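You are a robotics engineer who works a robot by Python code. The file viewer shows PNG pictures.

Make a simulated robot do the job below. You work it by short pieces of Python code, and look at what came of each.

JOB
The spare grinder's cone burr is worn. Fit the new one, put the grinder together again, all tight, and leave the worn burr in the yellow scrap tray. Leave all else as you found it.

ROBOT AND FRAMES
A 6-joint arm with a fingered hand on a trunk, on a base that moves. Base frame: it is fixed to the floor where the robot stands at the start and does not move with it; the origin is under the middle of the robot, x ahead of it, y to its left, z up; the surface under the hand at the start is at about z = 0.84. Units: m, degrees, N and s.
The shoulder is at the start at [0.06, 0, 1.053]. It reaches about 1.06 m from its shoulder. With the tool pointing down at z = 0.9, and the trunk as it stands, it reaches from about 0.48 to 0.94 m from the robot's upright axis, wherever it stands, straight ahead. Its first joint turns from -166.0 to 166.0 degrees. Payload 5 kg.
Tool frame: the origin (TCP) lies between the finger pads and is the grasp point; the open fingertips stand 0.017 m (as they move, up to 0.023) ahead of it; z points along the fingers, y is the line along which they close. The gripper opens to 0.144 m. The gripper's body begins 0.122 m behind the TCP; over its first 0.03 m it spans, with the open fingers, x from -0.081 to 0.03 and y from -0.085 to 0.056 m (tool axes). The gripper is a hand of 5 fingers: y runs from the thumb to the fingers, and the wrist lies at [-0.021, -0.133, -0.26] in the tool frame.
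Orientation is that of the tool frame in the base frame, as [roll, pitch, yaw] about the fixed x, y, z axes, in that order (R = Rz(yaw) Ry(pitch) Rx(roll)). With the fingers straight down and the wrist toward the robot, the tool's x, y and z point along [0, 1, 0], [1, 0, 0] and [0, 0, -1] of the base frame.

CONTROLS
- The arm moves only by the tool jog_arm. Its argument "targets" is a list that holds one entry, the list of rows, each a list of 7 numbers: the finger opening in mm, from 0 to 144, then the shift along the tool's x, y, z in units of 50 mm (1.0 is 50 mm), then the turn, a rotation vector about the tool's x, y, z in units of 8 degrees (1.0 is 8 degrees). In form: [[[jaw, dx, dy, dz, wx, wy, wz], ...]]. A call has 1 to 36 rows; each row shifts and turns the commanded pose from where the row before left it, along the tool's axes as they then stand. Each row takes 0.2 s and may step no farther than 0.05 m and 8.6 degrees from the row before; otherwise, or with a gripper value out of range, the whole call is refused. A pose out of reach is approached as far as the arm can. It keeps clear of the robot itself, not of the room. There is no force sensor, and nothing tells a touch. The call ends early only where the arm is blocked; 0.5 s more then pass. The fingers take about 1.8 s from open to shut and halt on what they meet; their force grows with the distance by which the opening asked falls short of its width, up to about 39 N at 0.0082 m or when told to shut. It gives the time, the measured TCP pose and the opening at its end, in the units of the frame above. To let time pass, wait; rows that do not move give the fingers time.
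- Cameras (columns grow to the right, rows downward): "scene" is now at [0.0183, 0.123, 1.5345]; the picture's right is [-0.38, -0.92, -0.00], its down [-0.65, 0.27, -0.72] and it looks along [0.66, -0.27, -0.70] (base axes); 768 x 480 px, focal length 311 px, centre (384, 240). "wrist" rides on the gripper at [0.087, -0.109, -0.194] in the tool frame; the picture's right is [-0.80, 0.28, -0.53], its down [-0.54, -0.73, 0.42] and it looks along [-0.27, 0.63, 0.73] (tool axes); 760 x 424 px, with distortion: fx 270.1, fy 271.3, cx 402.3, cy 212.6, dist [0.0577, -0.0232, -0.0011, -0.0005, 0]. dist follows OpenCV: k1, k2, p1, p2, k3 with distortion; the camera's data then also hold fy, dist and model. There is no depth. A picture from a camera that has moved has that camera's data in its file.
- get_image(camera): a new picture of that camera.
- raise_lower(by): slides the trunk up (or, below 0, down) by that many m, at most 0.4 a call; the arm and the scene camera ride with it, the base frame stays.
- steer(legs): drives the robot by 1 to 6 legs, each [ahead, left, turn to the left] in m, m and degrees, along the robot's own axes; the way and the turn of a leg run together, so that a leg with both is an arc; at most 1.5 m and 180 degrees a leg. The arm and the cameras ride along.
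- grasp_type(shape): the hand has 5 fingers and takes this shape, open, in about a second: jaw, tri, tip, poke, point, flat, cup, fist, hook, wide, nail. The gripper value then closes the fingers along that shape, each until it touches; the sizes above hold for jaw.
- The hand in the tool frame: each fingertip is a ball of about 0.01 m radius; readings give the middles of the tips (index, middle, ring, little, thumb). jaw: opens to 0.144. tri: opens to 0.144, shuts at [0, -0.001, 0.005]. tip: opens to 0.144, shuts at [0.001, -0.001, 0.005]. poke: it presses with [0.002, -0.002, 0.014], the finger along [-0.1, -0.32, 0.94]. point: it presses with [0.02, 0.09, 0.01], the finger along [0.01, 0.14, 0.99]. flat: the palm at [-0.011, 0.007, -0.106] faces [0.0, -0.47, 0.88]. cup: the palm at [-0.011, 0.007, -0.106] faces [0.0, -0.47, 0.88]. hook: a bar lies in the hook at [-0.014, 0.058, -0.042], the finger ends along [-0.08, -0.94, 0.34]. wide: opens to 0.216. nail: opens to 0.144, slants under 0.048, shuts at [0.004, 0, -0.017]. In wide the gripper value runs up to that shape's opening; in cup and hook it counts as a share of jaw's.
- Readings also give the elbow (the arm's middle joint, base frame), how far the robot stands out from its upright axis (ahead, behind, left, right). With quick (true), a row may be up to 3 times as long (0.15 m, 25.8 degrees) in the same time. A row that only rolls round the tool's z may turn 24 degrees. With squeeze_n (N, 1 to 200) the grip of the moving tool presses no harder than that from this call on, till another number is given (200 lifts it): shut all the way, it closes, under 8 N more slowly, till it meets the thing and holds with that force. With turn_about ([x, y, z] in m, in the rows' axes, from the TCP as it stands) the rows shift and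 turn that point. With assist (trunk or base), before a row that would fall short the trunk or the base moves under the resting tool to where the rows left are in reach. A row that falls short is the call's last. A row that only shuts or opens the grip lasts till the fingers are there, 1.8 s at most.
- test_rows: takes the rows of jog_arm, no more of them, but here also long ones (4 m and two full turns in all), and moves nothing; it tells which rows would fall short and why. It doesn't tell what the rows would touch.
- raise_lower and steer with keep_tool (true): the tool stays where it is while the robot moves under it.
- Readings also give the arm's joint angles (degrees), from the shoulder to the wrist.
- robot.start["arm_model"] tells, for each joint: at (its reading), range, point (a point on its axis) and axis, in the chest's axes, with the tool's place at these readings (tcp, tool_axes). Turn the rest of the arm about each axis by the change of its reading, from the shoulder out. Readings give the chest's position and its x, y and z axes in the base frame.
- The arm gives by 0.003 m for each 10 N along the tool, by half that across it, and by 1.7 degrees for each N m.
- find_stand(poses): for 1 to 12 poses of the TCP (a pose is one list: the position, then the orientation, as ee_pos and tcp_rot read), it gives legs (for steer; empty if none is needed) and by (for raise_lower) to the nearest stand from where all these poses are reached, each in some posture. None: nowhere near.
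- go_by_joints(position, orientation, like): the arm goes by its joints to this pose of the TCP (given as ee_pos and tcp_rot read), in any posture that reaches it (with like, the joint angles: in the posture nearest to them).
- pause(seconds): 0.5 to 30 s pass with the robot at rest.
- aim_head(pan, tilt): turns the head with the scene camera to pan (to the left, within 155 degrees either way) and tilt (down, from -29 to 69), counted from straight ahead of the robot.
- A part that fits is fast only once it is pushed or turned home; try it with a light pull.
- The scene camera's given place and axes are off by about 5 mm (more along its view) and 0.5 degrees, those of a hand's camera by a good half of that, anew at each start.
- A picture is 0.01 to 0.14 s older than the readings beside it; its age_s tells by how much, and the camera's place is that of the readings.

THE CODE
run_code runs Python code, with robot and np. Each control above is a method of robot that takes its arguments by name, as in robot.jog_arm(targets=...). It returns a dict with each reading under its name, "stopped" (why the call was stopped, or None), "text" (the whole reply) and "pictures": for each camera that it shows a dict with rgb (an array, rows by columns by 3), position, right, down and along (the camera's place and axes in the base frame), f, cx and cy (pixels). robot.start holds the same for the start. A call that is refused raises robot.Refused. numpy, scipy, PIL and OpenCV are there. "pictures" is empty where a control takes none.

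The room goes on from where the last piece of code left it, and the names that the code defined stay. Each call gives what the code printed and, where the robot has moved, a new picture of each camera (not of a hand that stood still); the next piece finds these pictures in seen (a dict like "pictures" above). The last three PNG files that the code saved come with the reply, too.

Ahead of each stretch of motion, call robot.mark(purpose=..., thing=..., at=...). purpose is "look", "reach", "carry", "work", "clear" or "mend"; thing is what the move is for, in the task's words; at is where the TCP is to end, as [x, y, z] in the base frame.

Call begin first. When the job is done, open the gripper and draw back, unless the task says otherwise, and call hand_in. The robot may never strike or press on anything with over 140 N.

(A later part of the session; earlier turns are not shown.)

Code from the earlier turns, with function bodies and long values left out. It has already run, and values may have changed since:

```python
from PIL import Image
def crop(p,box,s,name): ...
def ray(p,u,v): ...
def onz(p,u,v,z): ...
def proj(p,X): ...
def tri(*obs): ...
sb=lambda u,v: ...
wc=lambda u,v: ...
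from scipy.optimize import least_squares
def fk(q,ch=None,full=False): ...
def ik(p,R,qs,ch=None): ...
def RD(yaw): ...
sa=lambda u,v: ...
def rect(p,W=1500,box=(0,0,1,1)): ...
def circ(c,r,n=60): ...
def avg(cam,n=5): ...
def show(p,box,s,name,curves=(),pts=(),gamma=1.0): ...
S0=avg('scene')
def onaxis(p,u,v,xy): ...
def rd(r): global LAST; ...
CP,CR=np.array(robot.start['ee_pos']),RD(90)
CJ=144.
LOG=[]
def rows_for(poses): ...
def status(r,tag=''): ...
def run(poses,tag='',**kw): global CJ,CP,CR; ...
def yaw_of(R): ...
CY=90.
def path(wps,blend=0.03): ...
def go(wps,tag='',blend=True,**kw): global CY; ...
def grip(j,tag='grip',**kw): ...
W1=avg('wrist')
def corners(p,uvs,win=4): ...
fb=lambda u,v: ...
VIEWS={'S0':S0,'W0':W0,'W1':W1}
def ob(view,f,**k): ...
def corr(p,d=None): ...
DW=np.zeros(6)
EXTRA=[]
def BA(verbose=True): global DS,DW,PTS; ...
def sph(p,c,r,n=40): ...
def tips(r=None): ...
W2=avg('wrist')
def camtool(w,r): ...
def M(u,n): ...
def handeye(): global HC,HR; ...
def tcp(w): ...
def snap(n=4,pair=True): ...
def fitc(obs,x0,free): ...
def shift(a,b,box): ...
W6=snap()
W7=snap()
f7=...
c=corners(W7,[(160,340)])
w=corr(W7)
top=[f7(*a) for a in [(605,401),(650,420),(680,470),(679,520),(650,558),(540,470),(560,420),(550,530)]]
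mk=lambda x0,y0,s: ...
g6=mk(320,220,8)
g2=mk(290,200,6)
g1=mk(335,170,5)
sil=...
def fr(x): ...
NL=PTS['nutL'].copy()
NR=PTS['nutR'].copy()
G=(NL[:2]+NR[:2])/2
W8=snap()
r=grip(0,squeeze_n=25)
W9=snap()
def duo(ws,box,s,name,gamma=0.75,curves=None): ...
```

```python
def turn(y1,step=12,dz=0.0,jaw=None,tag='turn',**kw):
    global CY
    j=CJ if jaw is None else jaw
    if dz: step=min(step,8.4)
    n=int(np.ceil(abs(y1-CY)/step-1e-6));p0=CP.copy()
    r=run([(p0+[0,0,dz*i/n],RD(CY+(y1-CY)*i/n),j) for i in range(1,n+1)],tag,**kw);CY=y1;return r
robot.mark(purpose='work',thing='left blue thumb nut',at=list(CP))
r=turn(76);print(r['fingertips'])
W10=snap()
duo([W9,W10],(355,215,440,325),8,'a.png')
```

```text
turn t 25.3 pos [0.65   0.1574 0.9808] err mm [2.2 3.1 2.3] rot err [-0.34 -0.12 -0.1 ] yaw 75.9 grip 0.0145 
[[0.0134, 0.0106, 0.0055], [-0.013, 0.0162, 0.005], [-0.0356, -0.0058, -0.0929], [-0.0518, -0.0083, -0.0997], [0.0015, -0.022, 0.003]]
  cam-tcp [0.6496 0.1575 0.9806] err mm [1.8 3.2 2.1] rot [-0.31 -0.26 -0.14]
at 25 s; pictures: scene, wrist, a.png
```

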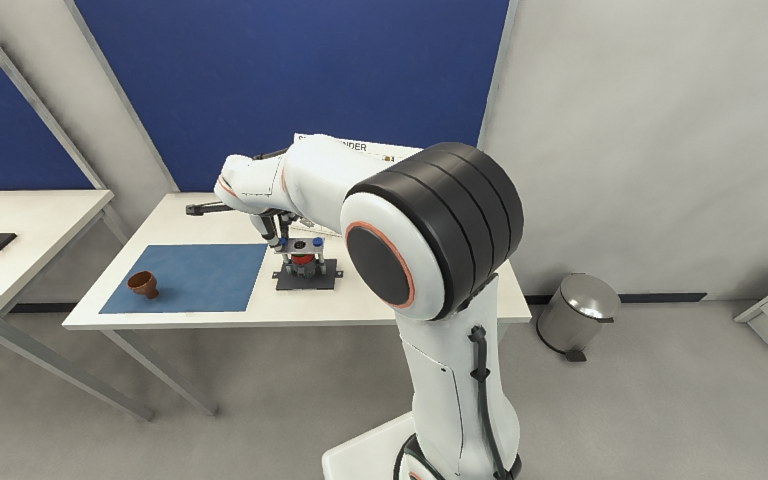

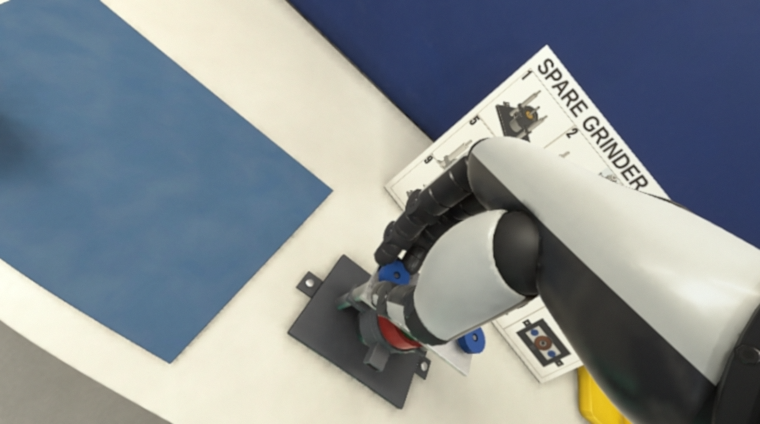

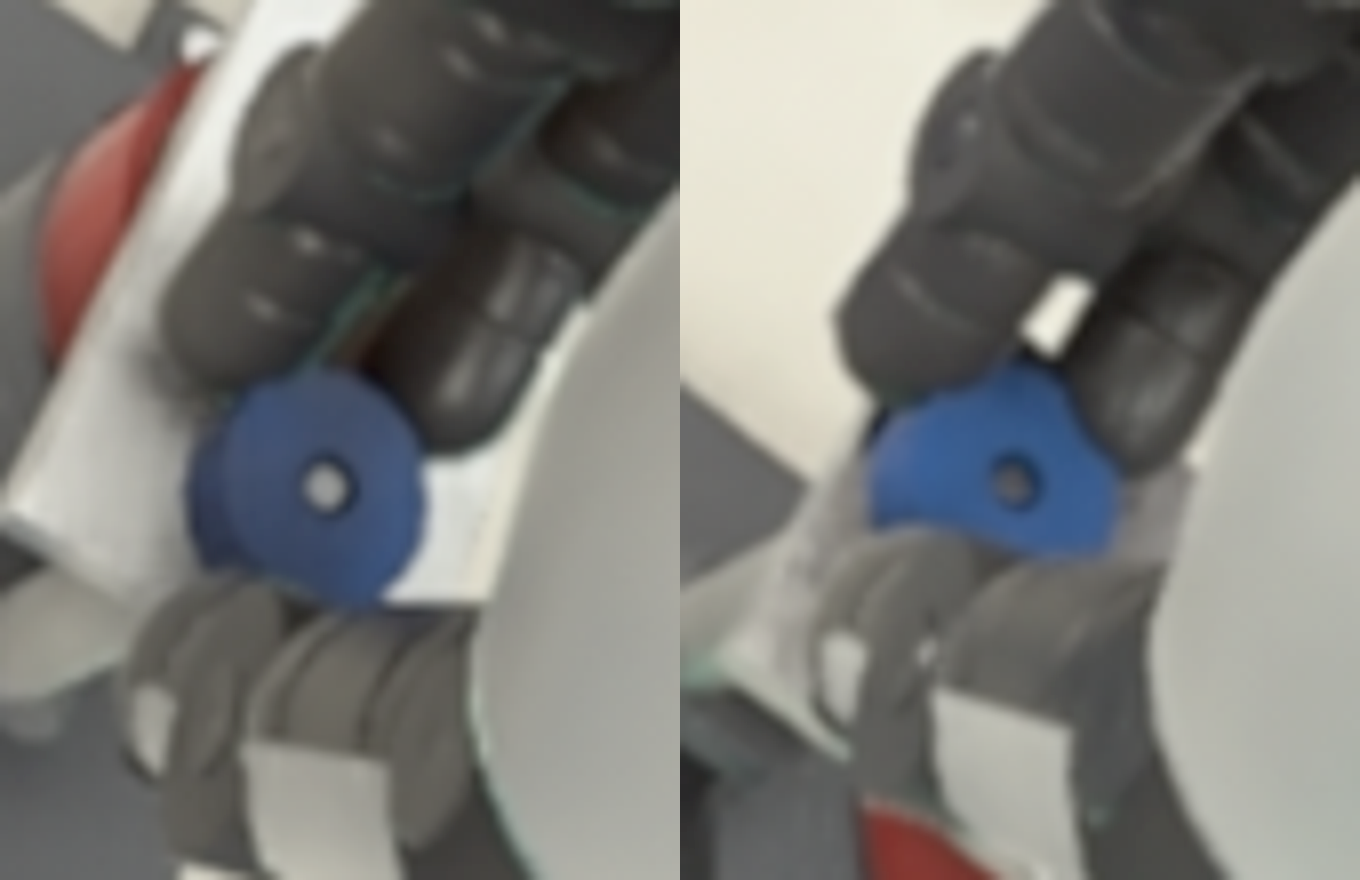

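```python
r=turn(200);print(r['fingertips'])
W11=snap()
duo([W9,W10,W11],(375,250,420,300),11,'a.png')
S11=avg('scene');duo([S0,S11],(268,228,332,268),11,'b.png',gamma=1)
```

```text
turn t 28.3 pos [0.6458 0.1544 0.9819] err mm [-2.   0.1  3.4] rot err [ 0.27  0.42 -0.3 ] yaw -160.3 grip 0.0148 
[[0.014, 0.0125, 0.0064], [-0.013, 0.0162, 0.005], [-0.0356, -0.0058, -0.0929], [-0.0518, -0.0083, -0.0997], [0.004, -0.0203, 0.0025]]
  cam-tcp [0.6464 0.1544 0.9817] err mm [-1.4  0.1  3.2] rot [ 0.34  0.31 -0.38]
at 28 s; pictures: scene, wrist, a.png, b.png
```

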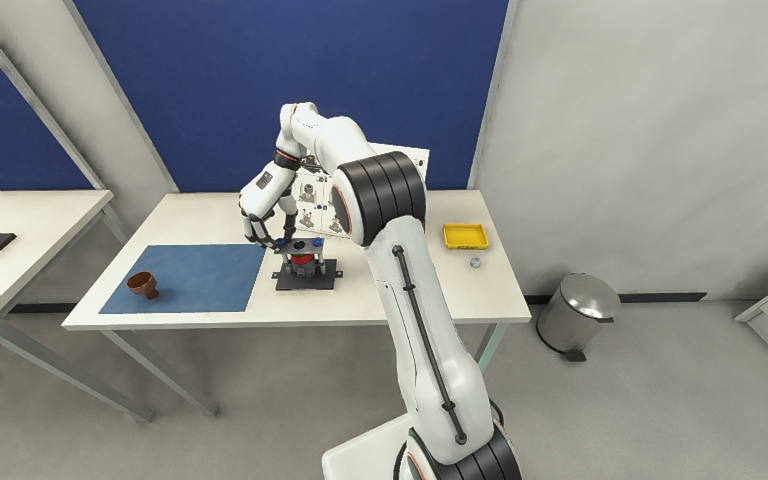

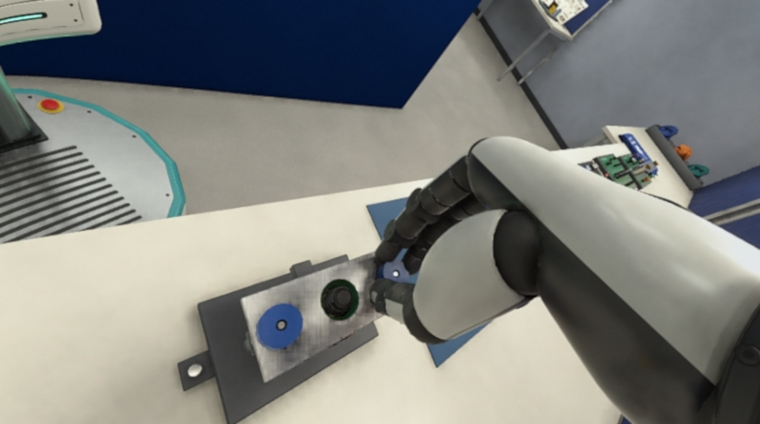

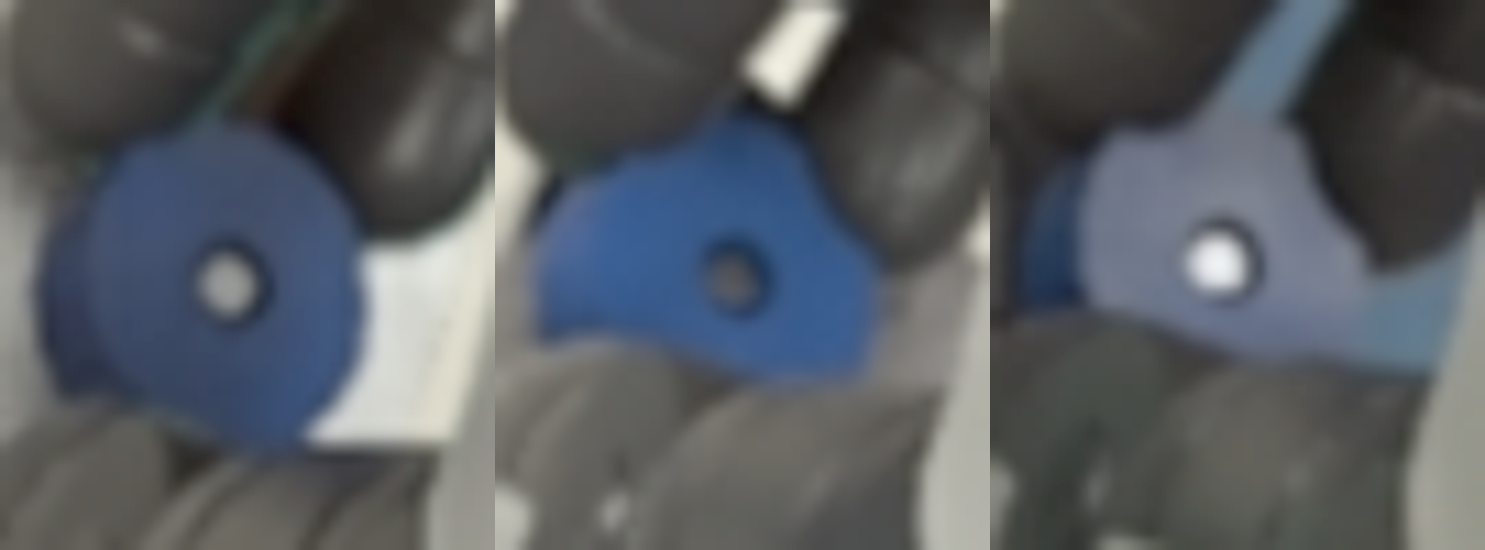

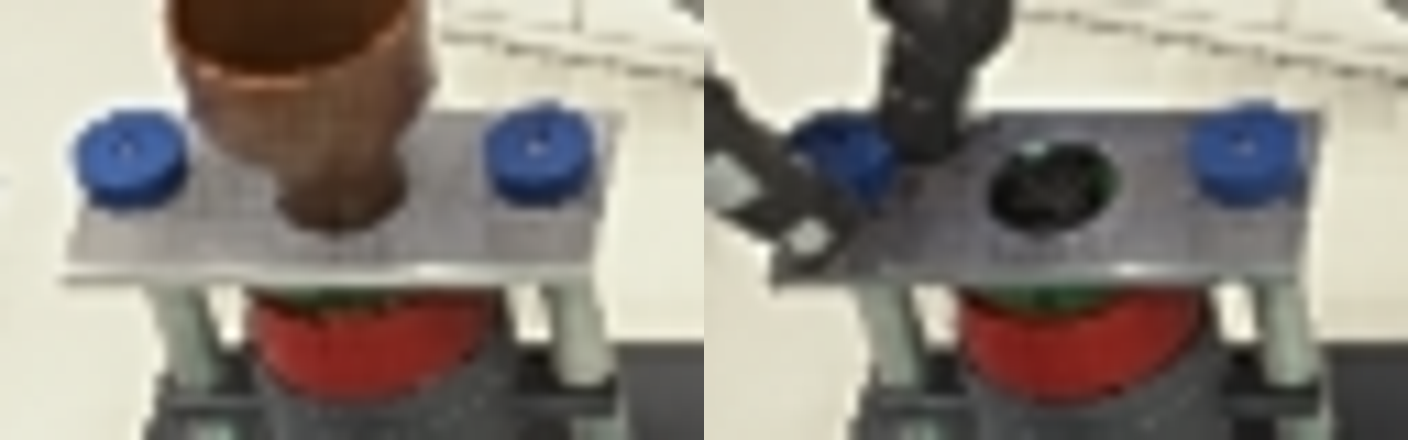

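```python
f11=show(W11,(170,240,420,424),5,'a.png',gamma=0.75)
g11=show(W11,(310,270,370,330),14,'b.png',gamma=0.5)
```

```text
at 28 s; pictures: a.png, b.png
```

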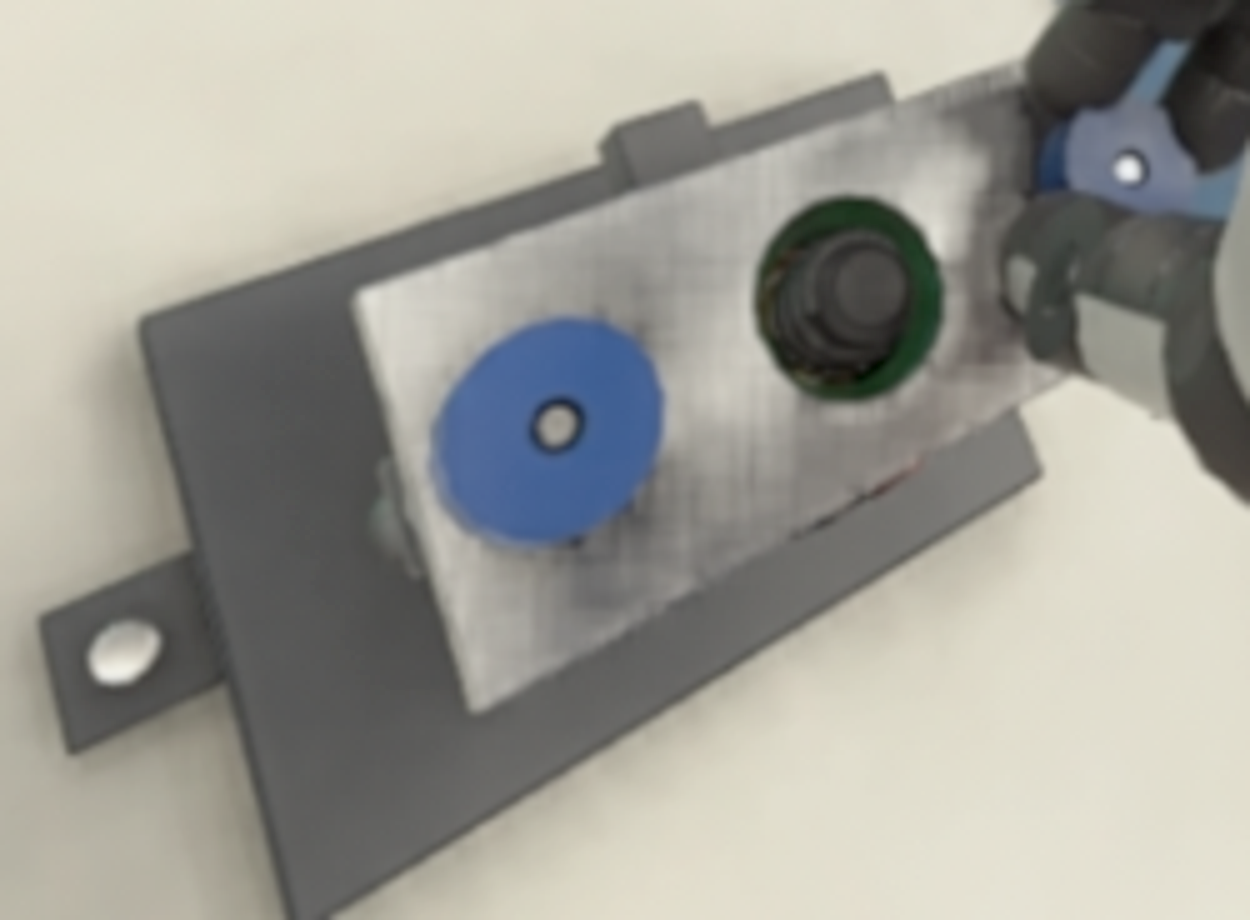

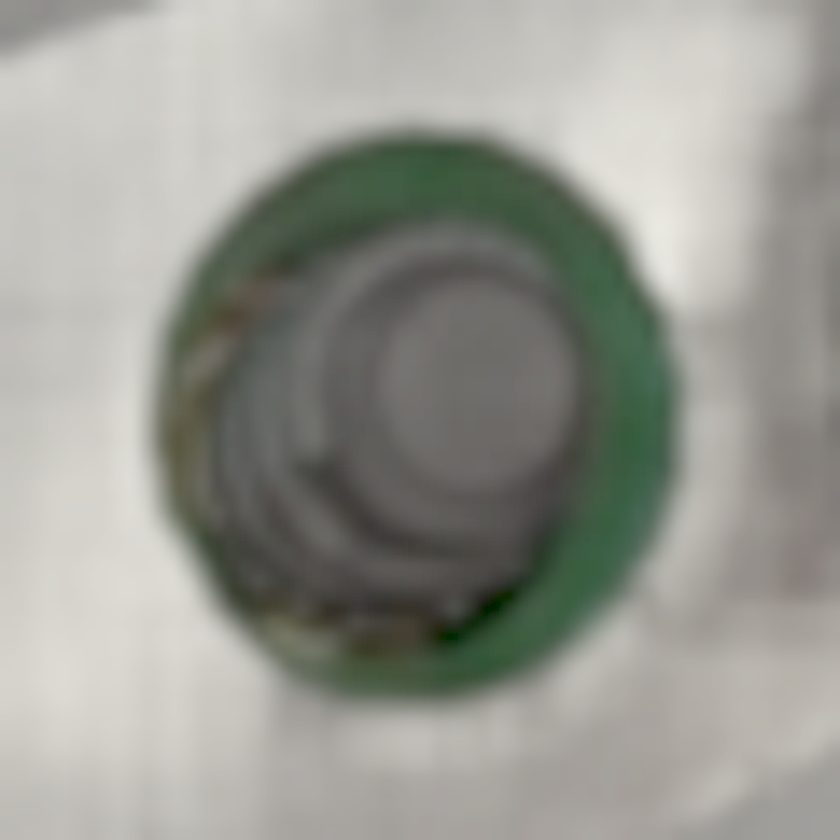

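```python
VIEWS['W11']=W11
h11=mk(375,250,11)
ob('W11',f11,nutR=(556,424),screwR=(124,651),tabRf=(37,619),tabRb=(70,755),bFR=(139,321),bFL=(882,70),bBL=(1044,471),pFR=(358,295),pBR=(478,712))
ob('W11',h11,nutL=(1218-990,263))
c=corners(W11,[(367,205),(437,366)]);ob('W11',None,matFR=c[0],matBR=c[1])
BA()
NL=PTS['nutL'].copy();NR=PTS['nutR'].copy();G=(NL[:2]+NR[:2])/2
for w,uv in ((W9,(232,283)),(W10,(738-495,278)),(W11,(1225-990,258))):
    print(onaxis(corr(w),*h11(*uv),NL[:2]))
w=corr(W11)
print('cap top',onaxis(w,*g11(478,382),G))
print('hole',fitc([(w,[g11(*a) for a in [(420,128),(570,185),(660,310),(680,420),(640,570),(540,665),(400,700),(270,665),(175,520),(157,400),(200,250),(300,160)]])],[*G,.9605,.015],[0,1,3]))
print('cap',fitc([(w,[g11(*a) for a in [(480,278),(560,320),(578,390),(550,460),(470,492),(395,450),(378,380),(410,305)]])],[*G,.96,.006],[2,3]))
```

```text
S0 rms px 0.25 []
W0 rms px 0.14 []
W1 rms px 0.25 []
W2 rms px 0.18 []
W3 rms px 0.14 []
W4 rms px 0.05 []
W7 rms px 0.18 []
W11 rms px 0.16 []
DW [1.2555 0.4867 2.0985] [-0.0073 -0.001   0.1004] sd [1.5888 1.2758 2.1293]
DS [-2.9821 -1.3393 -4.3837] [-0.1436  0.1789  0.196 ]
nutR [0.6125 0.0657 0.9758] [0.4 0.4 3. ]
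screwR [0.596  0.0248 0.8424] [0.5 0.4 3.1]
tabRf [0.5821 0.0198 0.8386] [0.5 0.4 3.1]
tabRb [0.6034 0.0113 0.8388] [0.5 0.4 3.1]
tabLf [0.6569 0.2089 0.8399] [0.4 0.4 3.1]
bFL [0.6092 0.2038 0.8445] [0.4 0.4 3.1]
bFR [0.5508 0.0565 0.8439] [0.4 0.4 3. ]
bBR [0.651  0.0163 0.8457] [0.6 0.5 3.1]
pFR [0.5828 0.0629 0.9593] [0.4 0.3 3. ]
pBR [0.6323 0.0428 0.9604] [0.4 0.4 3. ]
matBR [0.8048 0.1969 0.8379] [0.6 0.5 3.1]
burr [ 0.4754 -0.3583  0.8622] [1.  1.2 3.3]
bdTR [ 0.7204 -0.3081  1.1003] [4.7 1.5 3.8]
nutL [0.6481 0.1546 0.9758] [0.3 0.3 2.9]
screwL [0.664  0.1956 0.8427] [0.5 0.4 3.1]
pFL [0.6282 0.1768 0.9598] [0.5 0.4 3.1]
pBL [0.6784 0.1575 0.9603] [0.4 0.4 3. ]
matFR [0.5726 0.2894 0.8376] [0.5 0.6 3.2]
bdTL [0.9722 0.0277 1.1012] [2.5 1.1 3.1]
tabLb [0.6788 0.1999 0.8387] [0.5 0.5 3.2]
bBL [0.7096 0.1638 0.8467] [0.5 0.4 3.1]
matFL [0.7143 0.6426 0.8362] [1.8 1.4 4.5]
tabFL [0.714  0.7231 0.8345] [2.2 2.8 5.2]
[0.6478 0.1552 0.976 ]
[0.6482 0.1547 0.9744]
[0.6478 0.1547 0.9765]
cap top [0.6301 0.1102 0.9682]
hole (array([0.6299, 0.1104, 0.9605, 0.0155]), array([ 0.17, -0.14, -0.15, -0.  ,  0.17, -0.07, -0.07,  0.37, -0.3 ,
       -0.23,  0.17,  0.08]))
cap (array([0.6303, 0.1102, 0.9683, 0.0058]), array([-0.02,  0.11, -0.03, -0.09, -0.16,  0.08,  0.02,  0.08]))
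at 28 s; pictures: none, as the robot has not moved
```

```python
r=go([(CP+[0,0,0.0065],200,0,0.004)],'pull',blend=False);print(r['fingertips'])
W12=snap()
duo([W11,W12],(375,250,420,300),14,'a.png')
```

```text
pull t 28.8 pos [0.6461 0.1542 0.9823] err mm [-1.7 -0.1 -2.7] rot err [ 0.11  0.57 -0.3 ] yaw -160.3 grip 0.0147 
[[0.013, 0.0132, 0.0057], [-0.013, 0.0162, 0.005], [-0.0356, -0.0058, -0.0929], [-0.0518, -0.0083, -0.0997], [0.0035, -0.0201, 0.0023]]
  cam-tcp [0.6457 0.1545 0.9827] err mm [-2.1  0.2 -2.3] rot [ 0.13  0.54 -0.41]
at 29 s; pictures: scene, wrist, a.png
```

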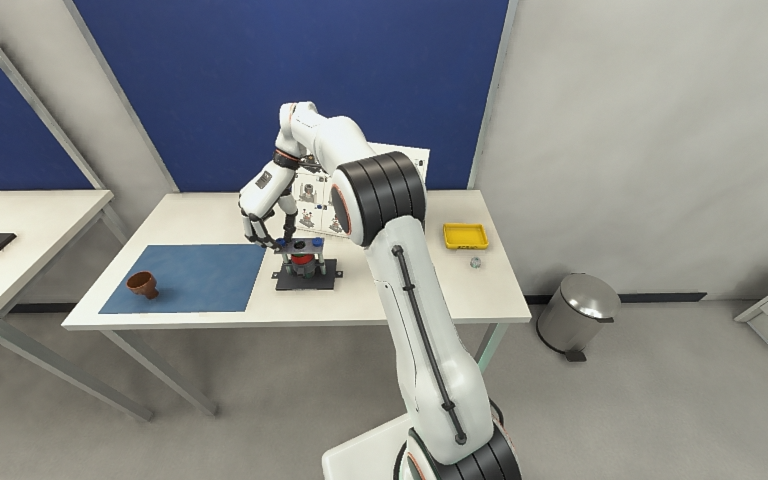

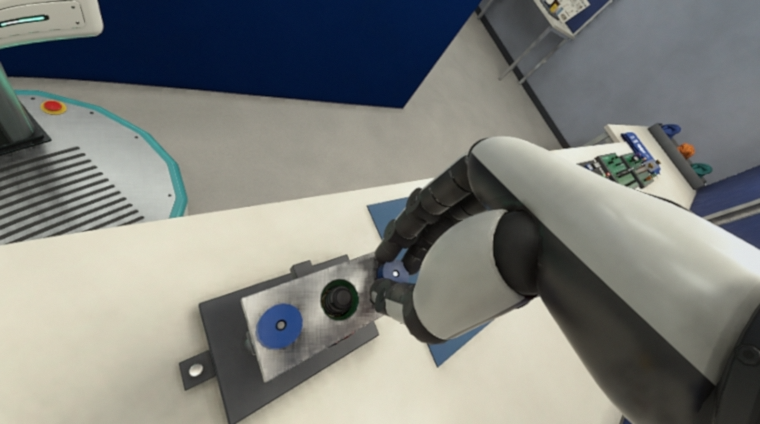

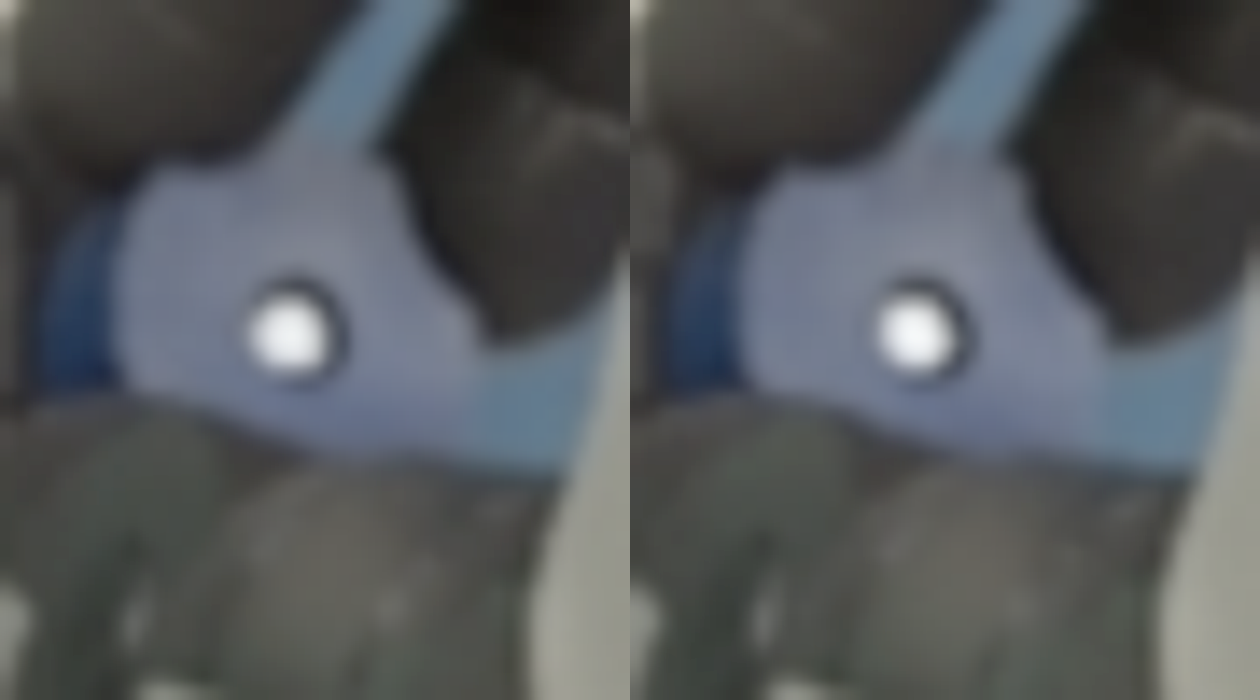

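```python
def seq(items,tag='',**kw):
    """items: ('jaw',j) ('z',z[,n]) ('xy',p) ('turn',yaw,step) ('hold',n)"""
    global CY
    p,y,j=CP.copy(),CY,CJ;out=[]
    for it in items:
        if it[0]=='jaw': j=it[1];out.append((p.copy(),RD(y),j))
        elif it[0]=='to':
            n=it[2] if len(it)>2 else 1;p0=p.copy();p=np.array(it[1],float)
            out+=[(p0+(p-p0)*i/n,RD(y),j) for i in range(1,n+1)]
        elif it[0]=='turn':
            n=int(np.ceil(abs(it[1]-y)/it[2]-1e-6));out+=[(p.copy(),RD(y+(it[1]-y)*i/n),j) for i in range(1,n+1)];y=it[1]
    r=run(out,tag,**kw);CY=y;return r
r=seq([('jaw',38),('turn',-20,20),('to',[NL[0]-.001,NL[1],0.9775])],'back')
W13=snap()
duo([W8,W13],(370,245,425,305),12,'a.png')
```

```text
back t 33.5 pos [0.6486 0.1517 0.9808] err mm [ 1.5 -2.9  3.3] rot err [-0.29 -0.21 -0.2 ] yaw -20.2 grip 0.0403 
  cam-tcp [0.6494 0.1539 0.981 ] err mm [ 2.3 -0.7  3.5] rot [-0.45 -0.29 -0.19]
at 34 s; pictures: scene, wrist, a.png
```

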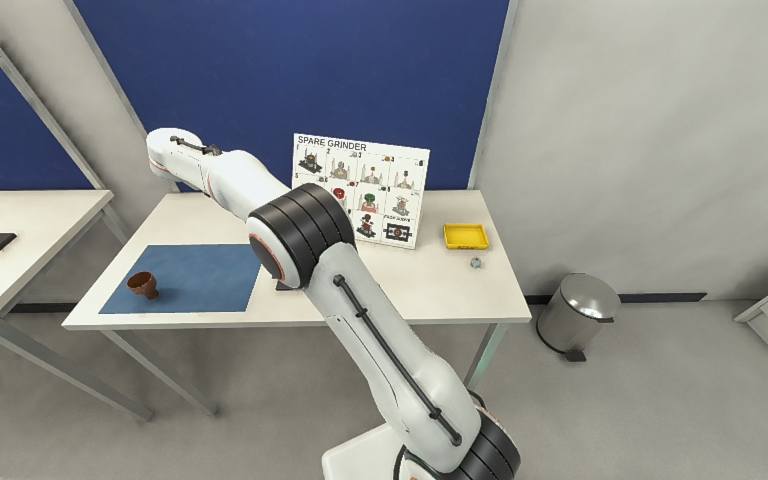

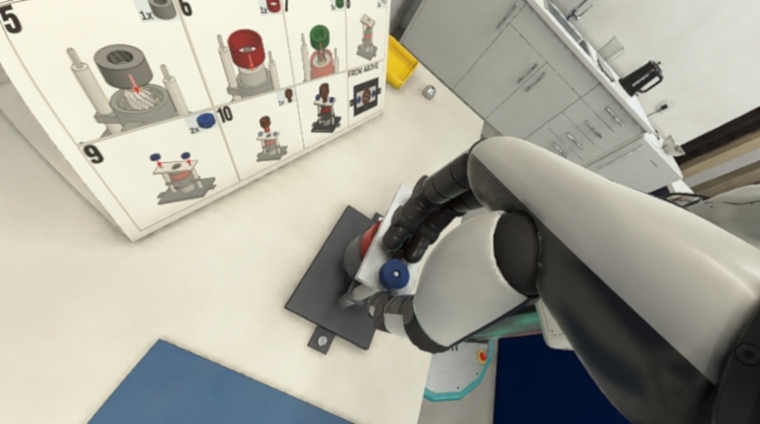

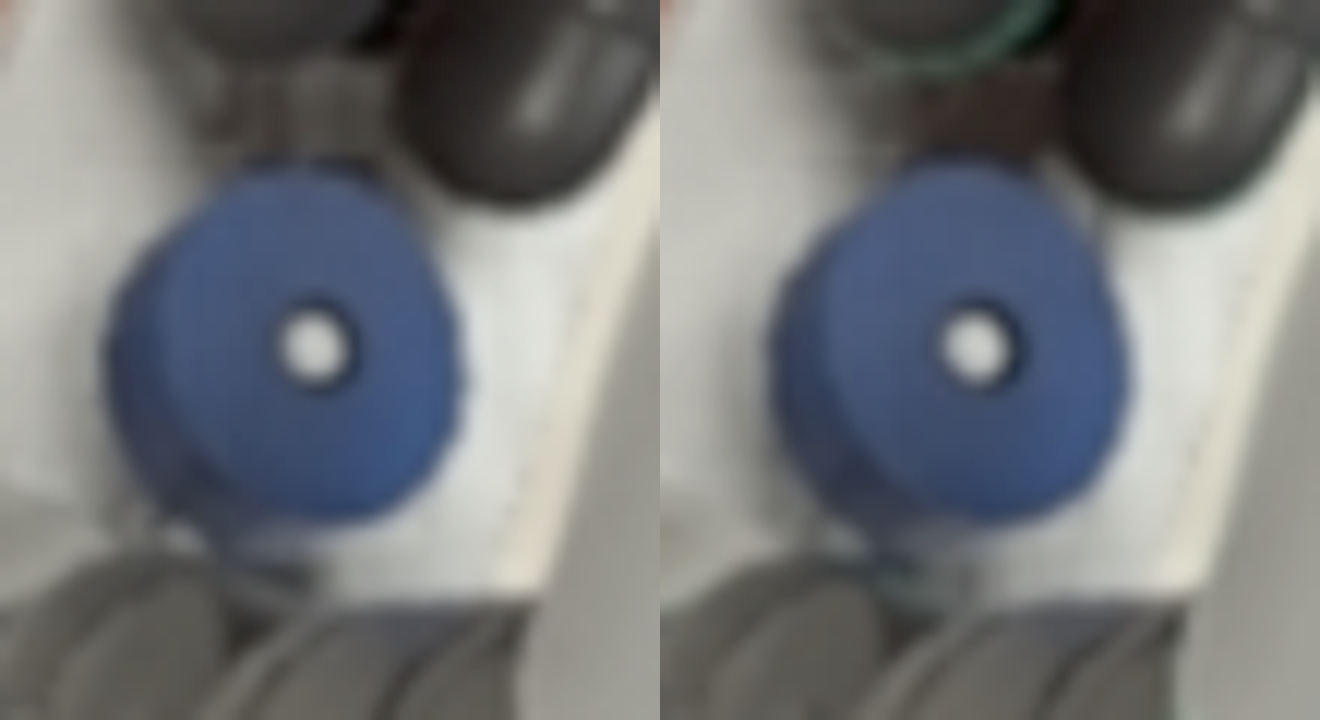

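```python
EXTRA.append(lambda X,dw:((X['pBL'][2]+X['pFL'][2]+X['pFR'][2]+X['pBR'][2])/4-0.9632)/0.0007)
BA(False);NL=PTS['nutL'].copy();NR=PTS['nutR'].copy();G=(NL[:2]+NR[:2])/2;print(NL,NR,DW,PTS['matFR'])
r=seq([('to',[*NL[:2],0.981]),('jaw',0),('to',[*NL[:2],0.984]),('turn',210,14)],'stroke2',squeeze_n=15);print(r['fingertips'],r['joint angles'])
W14=snap()
duo([W12,W14],(375,250,420,300),14,'a.png')
```

```text
[0.6481 0.1546 0.9788] [0.6125 0.0657 0.9788] [ 0.0028 -0.0007  0.      0.      0.      0.0017] [0.5726 0.2893 0.8407]
stroke2 t 39.4 pos [0.6468 0.1525 0.9838] err mm [-1.3 -2.1 -0.2] rot err [ 0.07  0.27 -0.2 ] yaw -150.2 grip 0.0155 
[[0.0126, 0.0142, 0.0043], [-0.0129, 0.0196, 0.0064], [-0.0348, -0.0069, -0.093], [-0.0521, -0.0077, -0.1008], [0.0003, -0.0202, 0.0044]] [-4.0, 41.4, 0.0, 60.8, -6.2, 117.1, -157.0]
  cam-tcp [0.6458 0.1528 0.9834] err mm [-2.3 -1.8 -0.6] rot [ 0.03  0.29 -0.41]
at 39 s; pictures: scene, wrist, a.png
```

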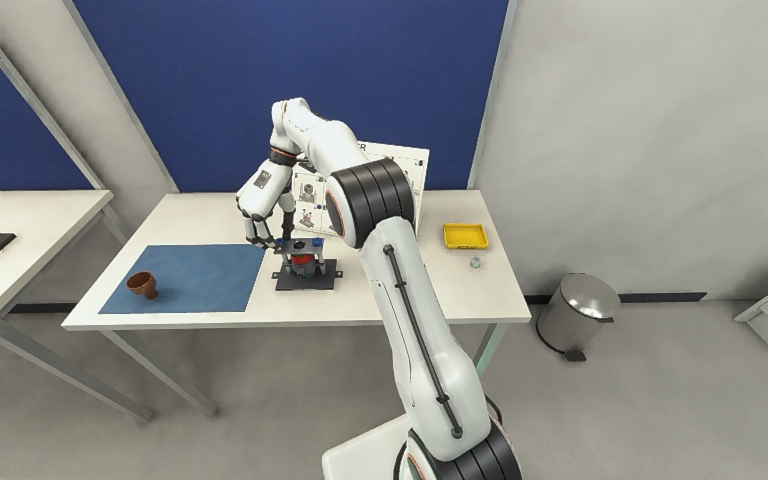

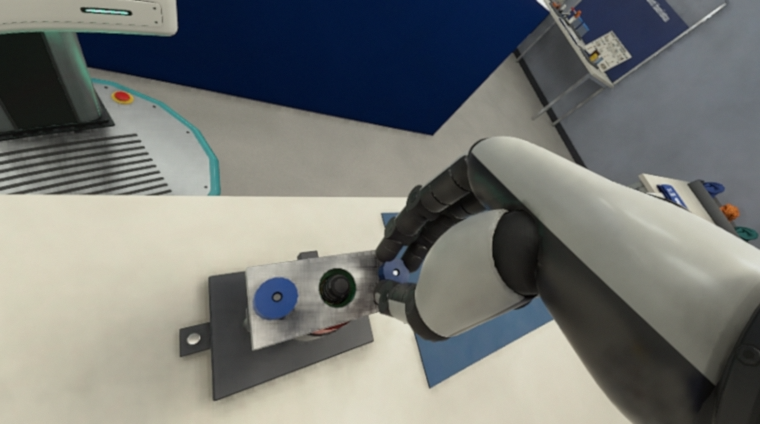

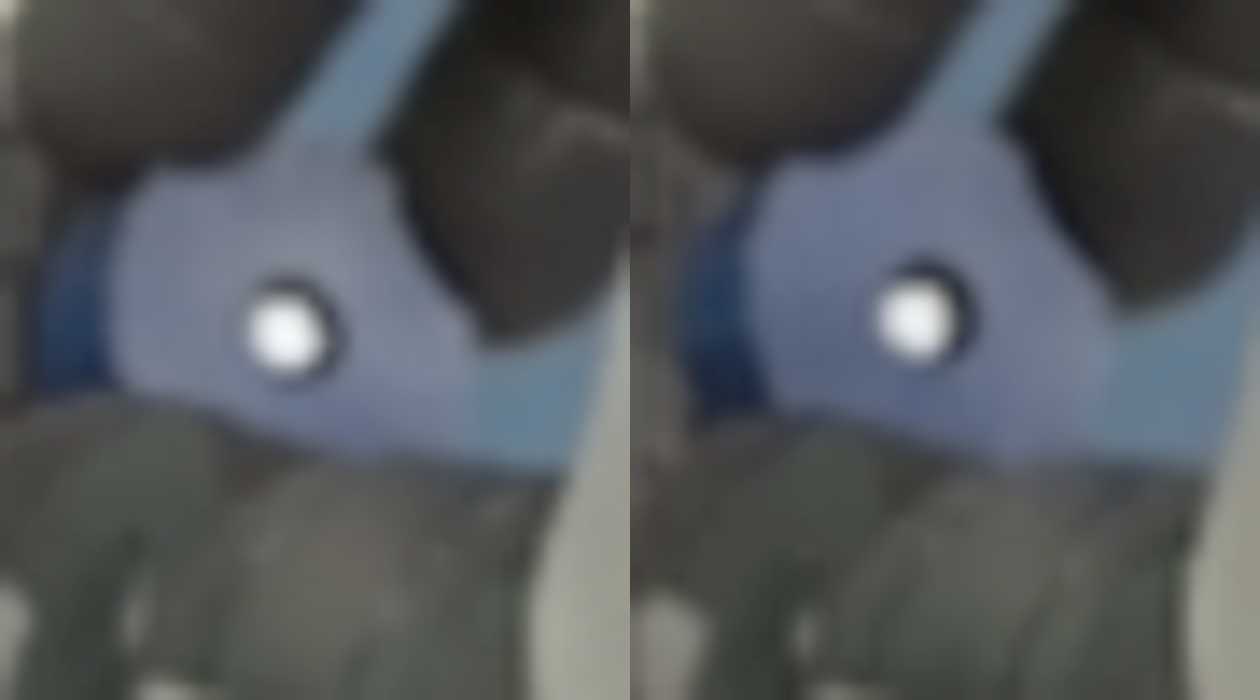

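```python
r=go([(CP+[0,0,0.004],210,0,0.004)],'pull',blend=False);print(r['fingertips'])
W15=snap()
duo([W14,W15],(375,250,420,300),14,'a.png')
```

```text
pull t 40.1 pos [0.6458 0.1514 0.985 ] err mm [-2.3 -3.2 -3. ] rot err [-0.2   0.35  0.1 ] yaw -149.9 grip 0.0153 
[[0.0126, 0.0142, 0.0043], [-0.0129, 0.0196, 0.0064], [-0.0348, -0.0069, -0.093], [-0.0521, -0.0077, -0.1008], [0.0003, -0.0202, 0.0044]]
  cam-tcp [0.6464 0.1532 0.9851] err mm [-1.8 -1.5 -2.9] rot [-0.07  0.5   0.12]
at 40 s; pictures: scene, wrist, a.png
```

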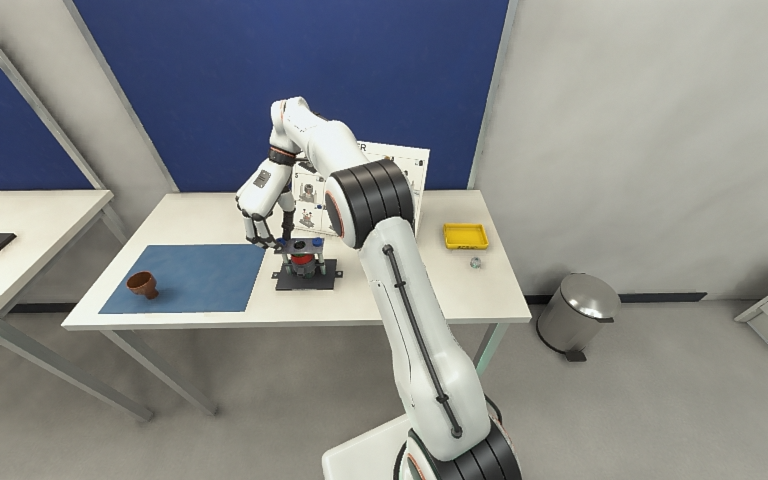

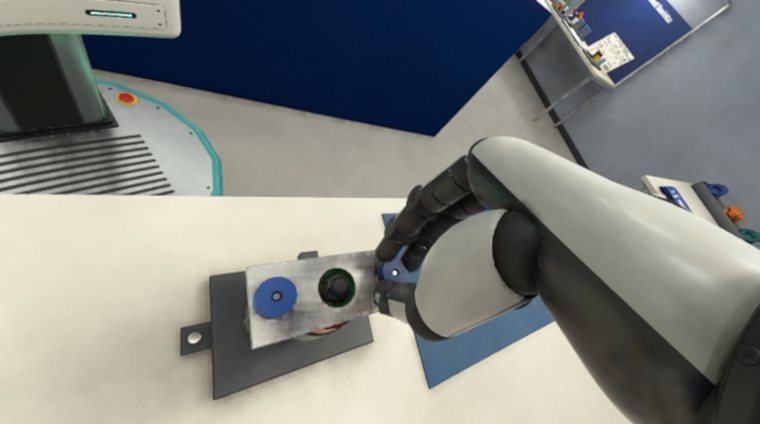

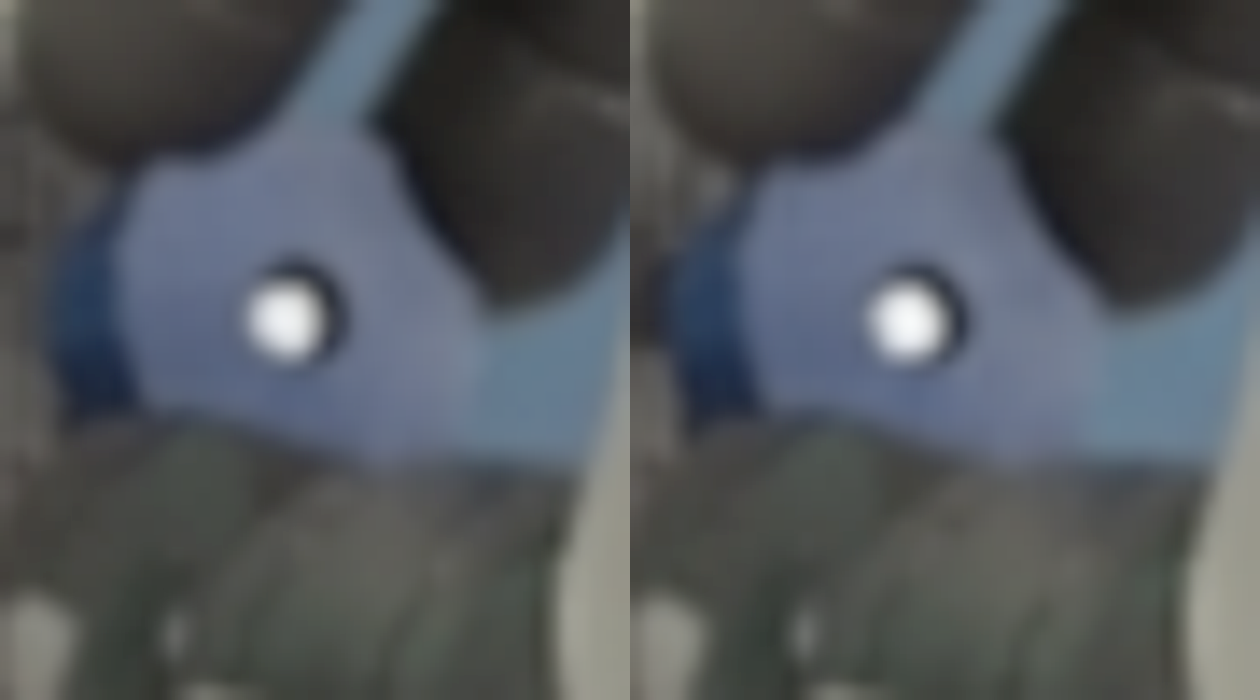

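```python
def unscrew(c,zg,y0=-30,y1=210,tag='stroke',sq=15,jaw=38,pull=0.0065):
    seq([('jaw',jaw),('turn',y0,20),('to',[*c,zg])],tag+' back')
    a=snap()
    r=seq([('jaw',0),('to',[*c,zg+.002]),('turn',y1,14),('to',[*c,zg+pull])],tag,squeeze_n=sq);print(r['fingertips'])
    return a,snap()
W16,W17=unscrew(NL[:2],0.9815)
duo([W8,W13,W16],(375,250,420,300),11,'a.png');duo([W12,W15,W17],(375,250,420,300),11,'b.png')
```

```text
stroke back t 45.0 pos [0.6481 0.153  0.9834] err mm [-0.  -1.6  1.9] rot err [-0.12  0.19 -0.2 ] yaw -30.2 grip 0.0388 
  cam-tcp [0.6481 0.154  0.9829] err mm [-0.  -0.6  1.4] rot [-0.24  0.13 -0.27]
stroke t 51.0 pos [0.6475 0.1542 0.9849] err mm [-0.6 -0.4 -3.1] rot err [-0.19  0.12 -0.3 ] yaw -150.3 grip 0.0177 
[[0.0137, 0.0171, 0.0046], [-0.0127, 0.0179, 0.0043], [-0.0355, -0.0062, -0.0929], [-0.0525, -0.0078, -0.1001], [0.0016, -0.0192, 0.0045]]
  cam-tcp [0.6484 0.1539 0.9849] err mm [ 0.2 -0.7 -3.1] rot [-0.15  0.08 -0.26]
at 51 s; pictures: scene, wrist, a.png, b.png
```

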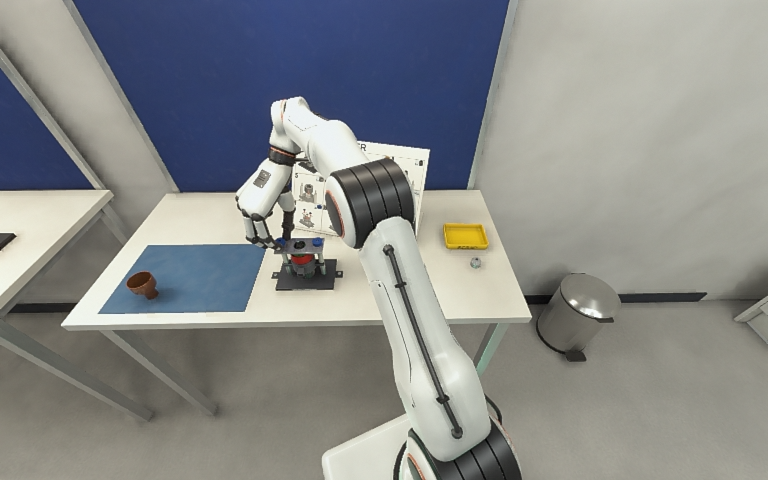

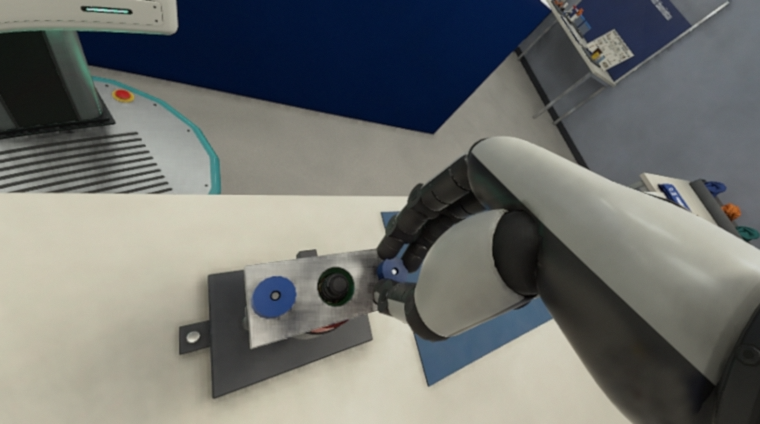

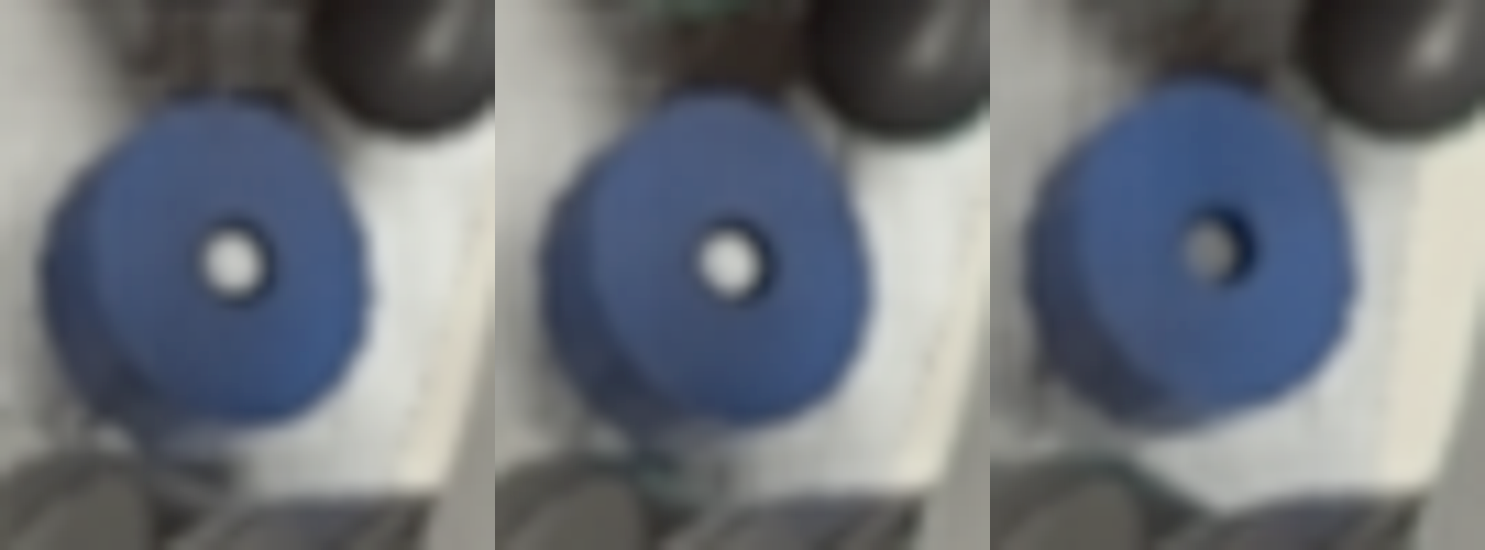

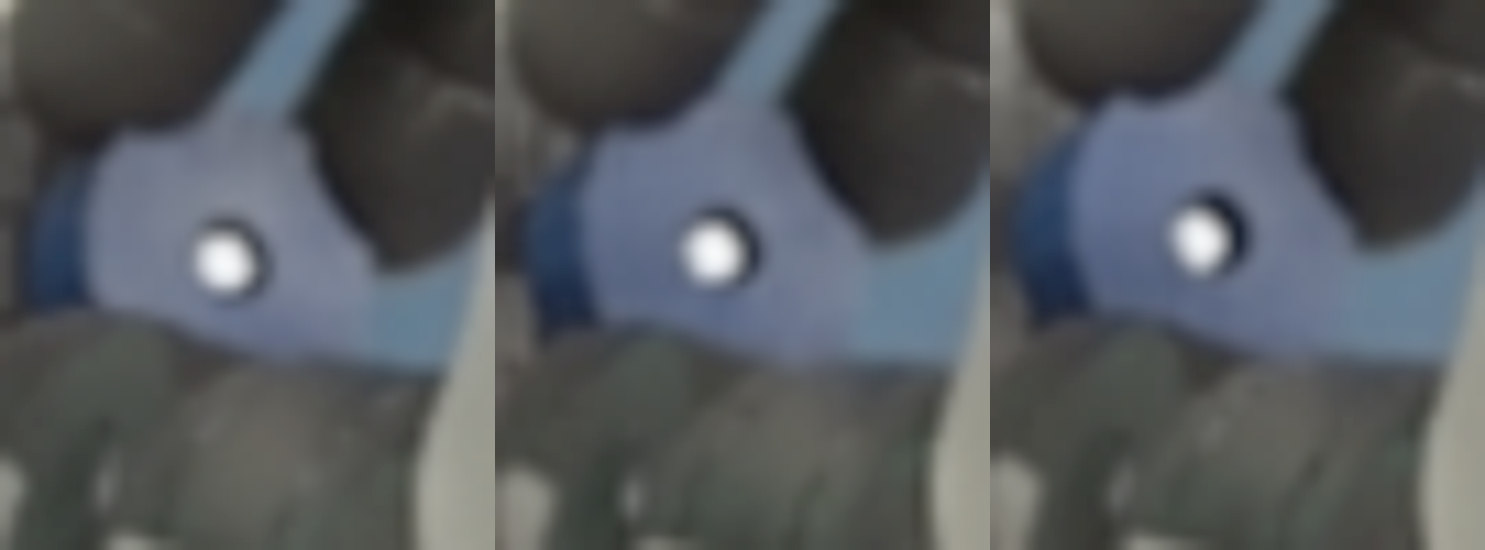

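```python
tot=690;hist=[]
for k in range(2):
    a,b=unscrew(NL[:2],0.982+0.0005*k);tot+=240;hist.append((a,b))
    ez=(tcp(b)[0]-CP)[2];print('total',tot,'ez',ez)
    if ez>-0.002: break
duo([W16]+[h[0] for h in hist],(375,250,420,300),11,'a.png');duo([W17]+[h[1] for h in hist],(375,250,420,300),11,'b.png')
```

```text
stroke back t 56.1 pos [0.6494 0.154  0.9823] err mm [ 1.3 -0.6  0.3] rot err [-0.19 -0.12 -0.1 ] yaw -30.1 grip 0.0385 
  cam-tcp [0.6498 0.155  0.983 ] err mm [1.6 0.4 1. ] rot [-0.2  -0.13 -0.17]
stroke t 62.0 pos [0.6473 0.1532 0.9851] err mm [-0.8 -1.4 -3.4] rot err [ 0.16  0.32 -0.3 ] yaw -150.3 grip 0.0164 
[[0.0133, 0.0164, 0.0062], [-0.0119, 0.0168, 0.0061], [-0.036, -0.0069, -0.0936], [-0.0514, -0.0077, -0.0998], [0.0009, -0.0205, 0.0028]]
  cam-tcp [0.6467 0.1544 0.985 ] err mm [-1.4 -0.2 -3.5] rot [ 0.21  0.34 -0.25]
total 930 ez -0.003482094138418379
stroke back t 67.0 pos [0.6488 0.1551 0.9825] err mm [0.7 0.5 0. ] rot err [-0.17  0.1  -0.3 ] yaw -30.3 grip 0.0397 
  cam-tcp [0.6491 0.1542 0.9821] err mm [ 1.  -0.4 -0.4] rot [-0.13  0.2  -0.15]
stroke t 72.8 pos [0.6475 0.1509 0.9873] err mm [-0.6 -3.7 -1.7] rot err [-0.1   0.17 -0.5 ] yaw -150.5 grip 0.0165 
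[[0.0129, 0.0158, 0.0059], [-0.0125, 0.0189, 0.0052], [-0.0351, -0.0076, -0.093], [-0.052, -0.007, -0.0995], [-0.0008, -0.0188, 0.0045]]
  cam-tcp [0.6473 0.1518 0.9879] err mm [-0.8 -2.8 -1.1] rot [-0.07  0.16 -0.45]
total 1170 ez -0.0011049048501592384
at 73 s; pictures: scene, wrist, a.png, b.png
```

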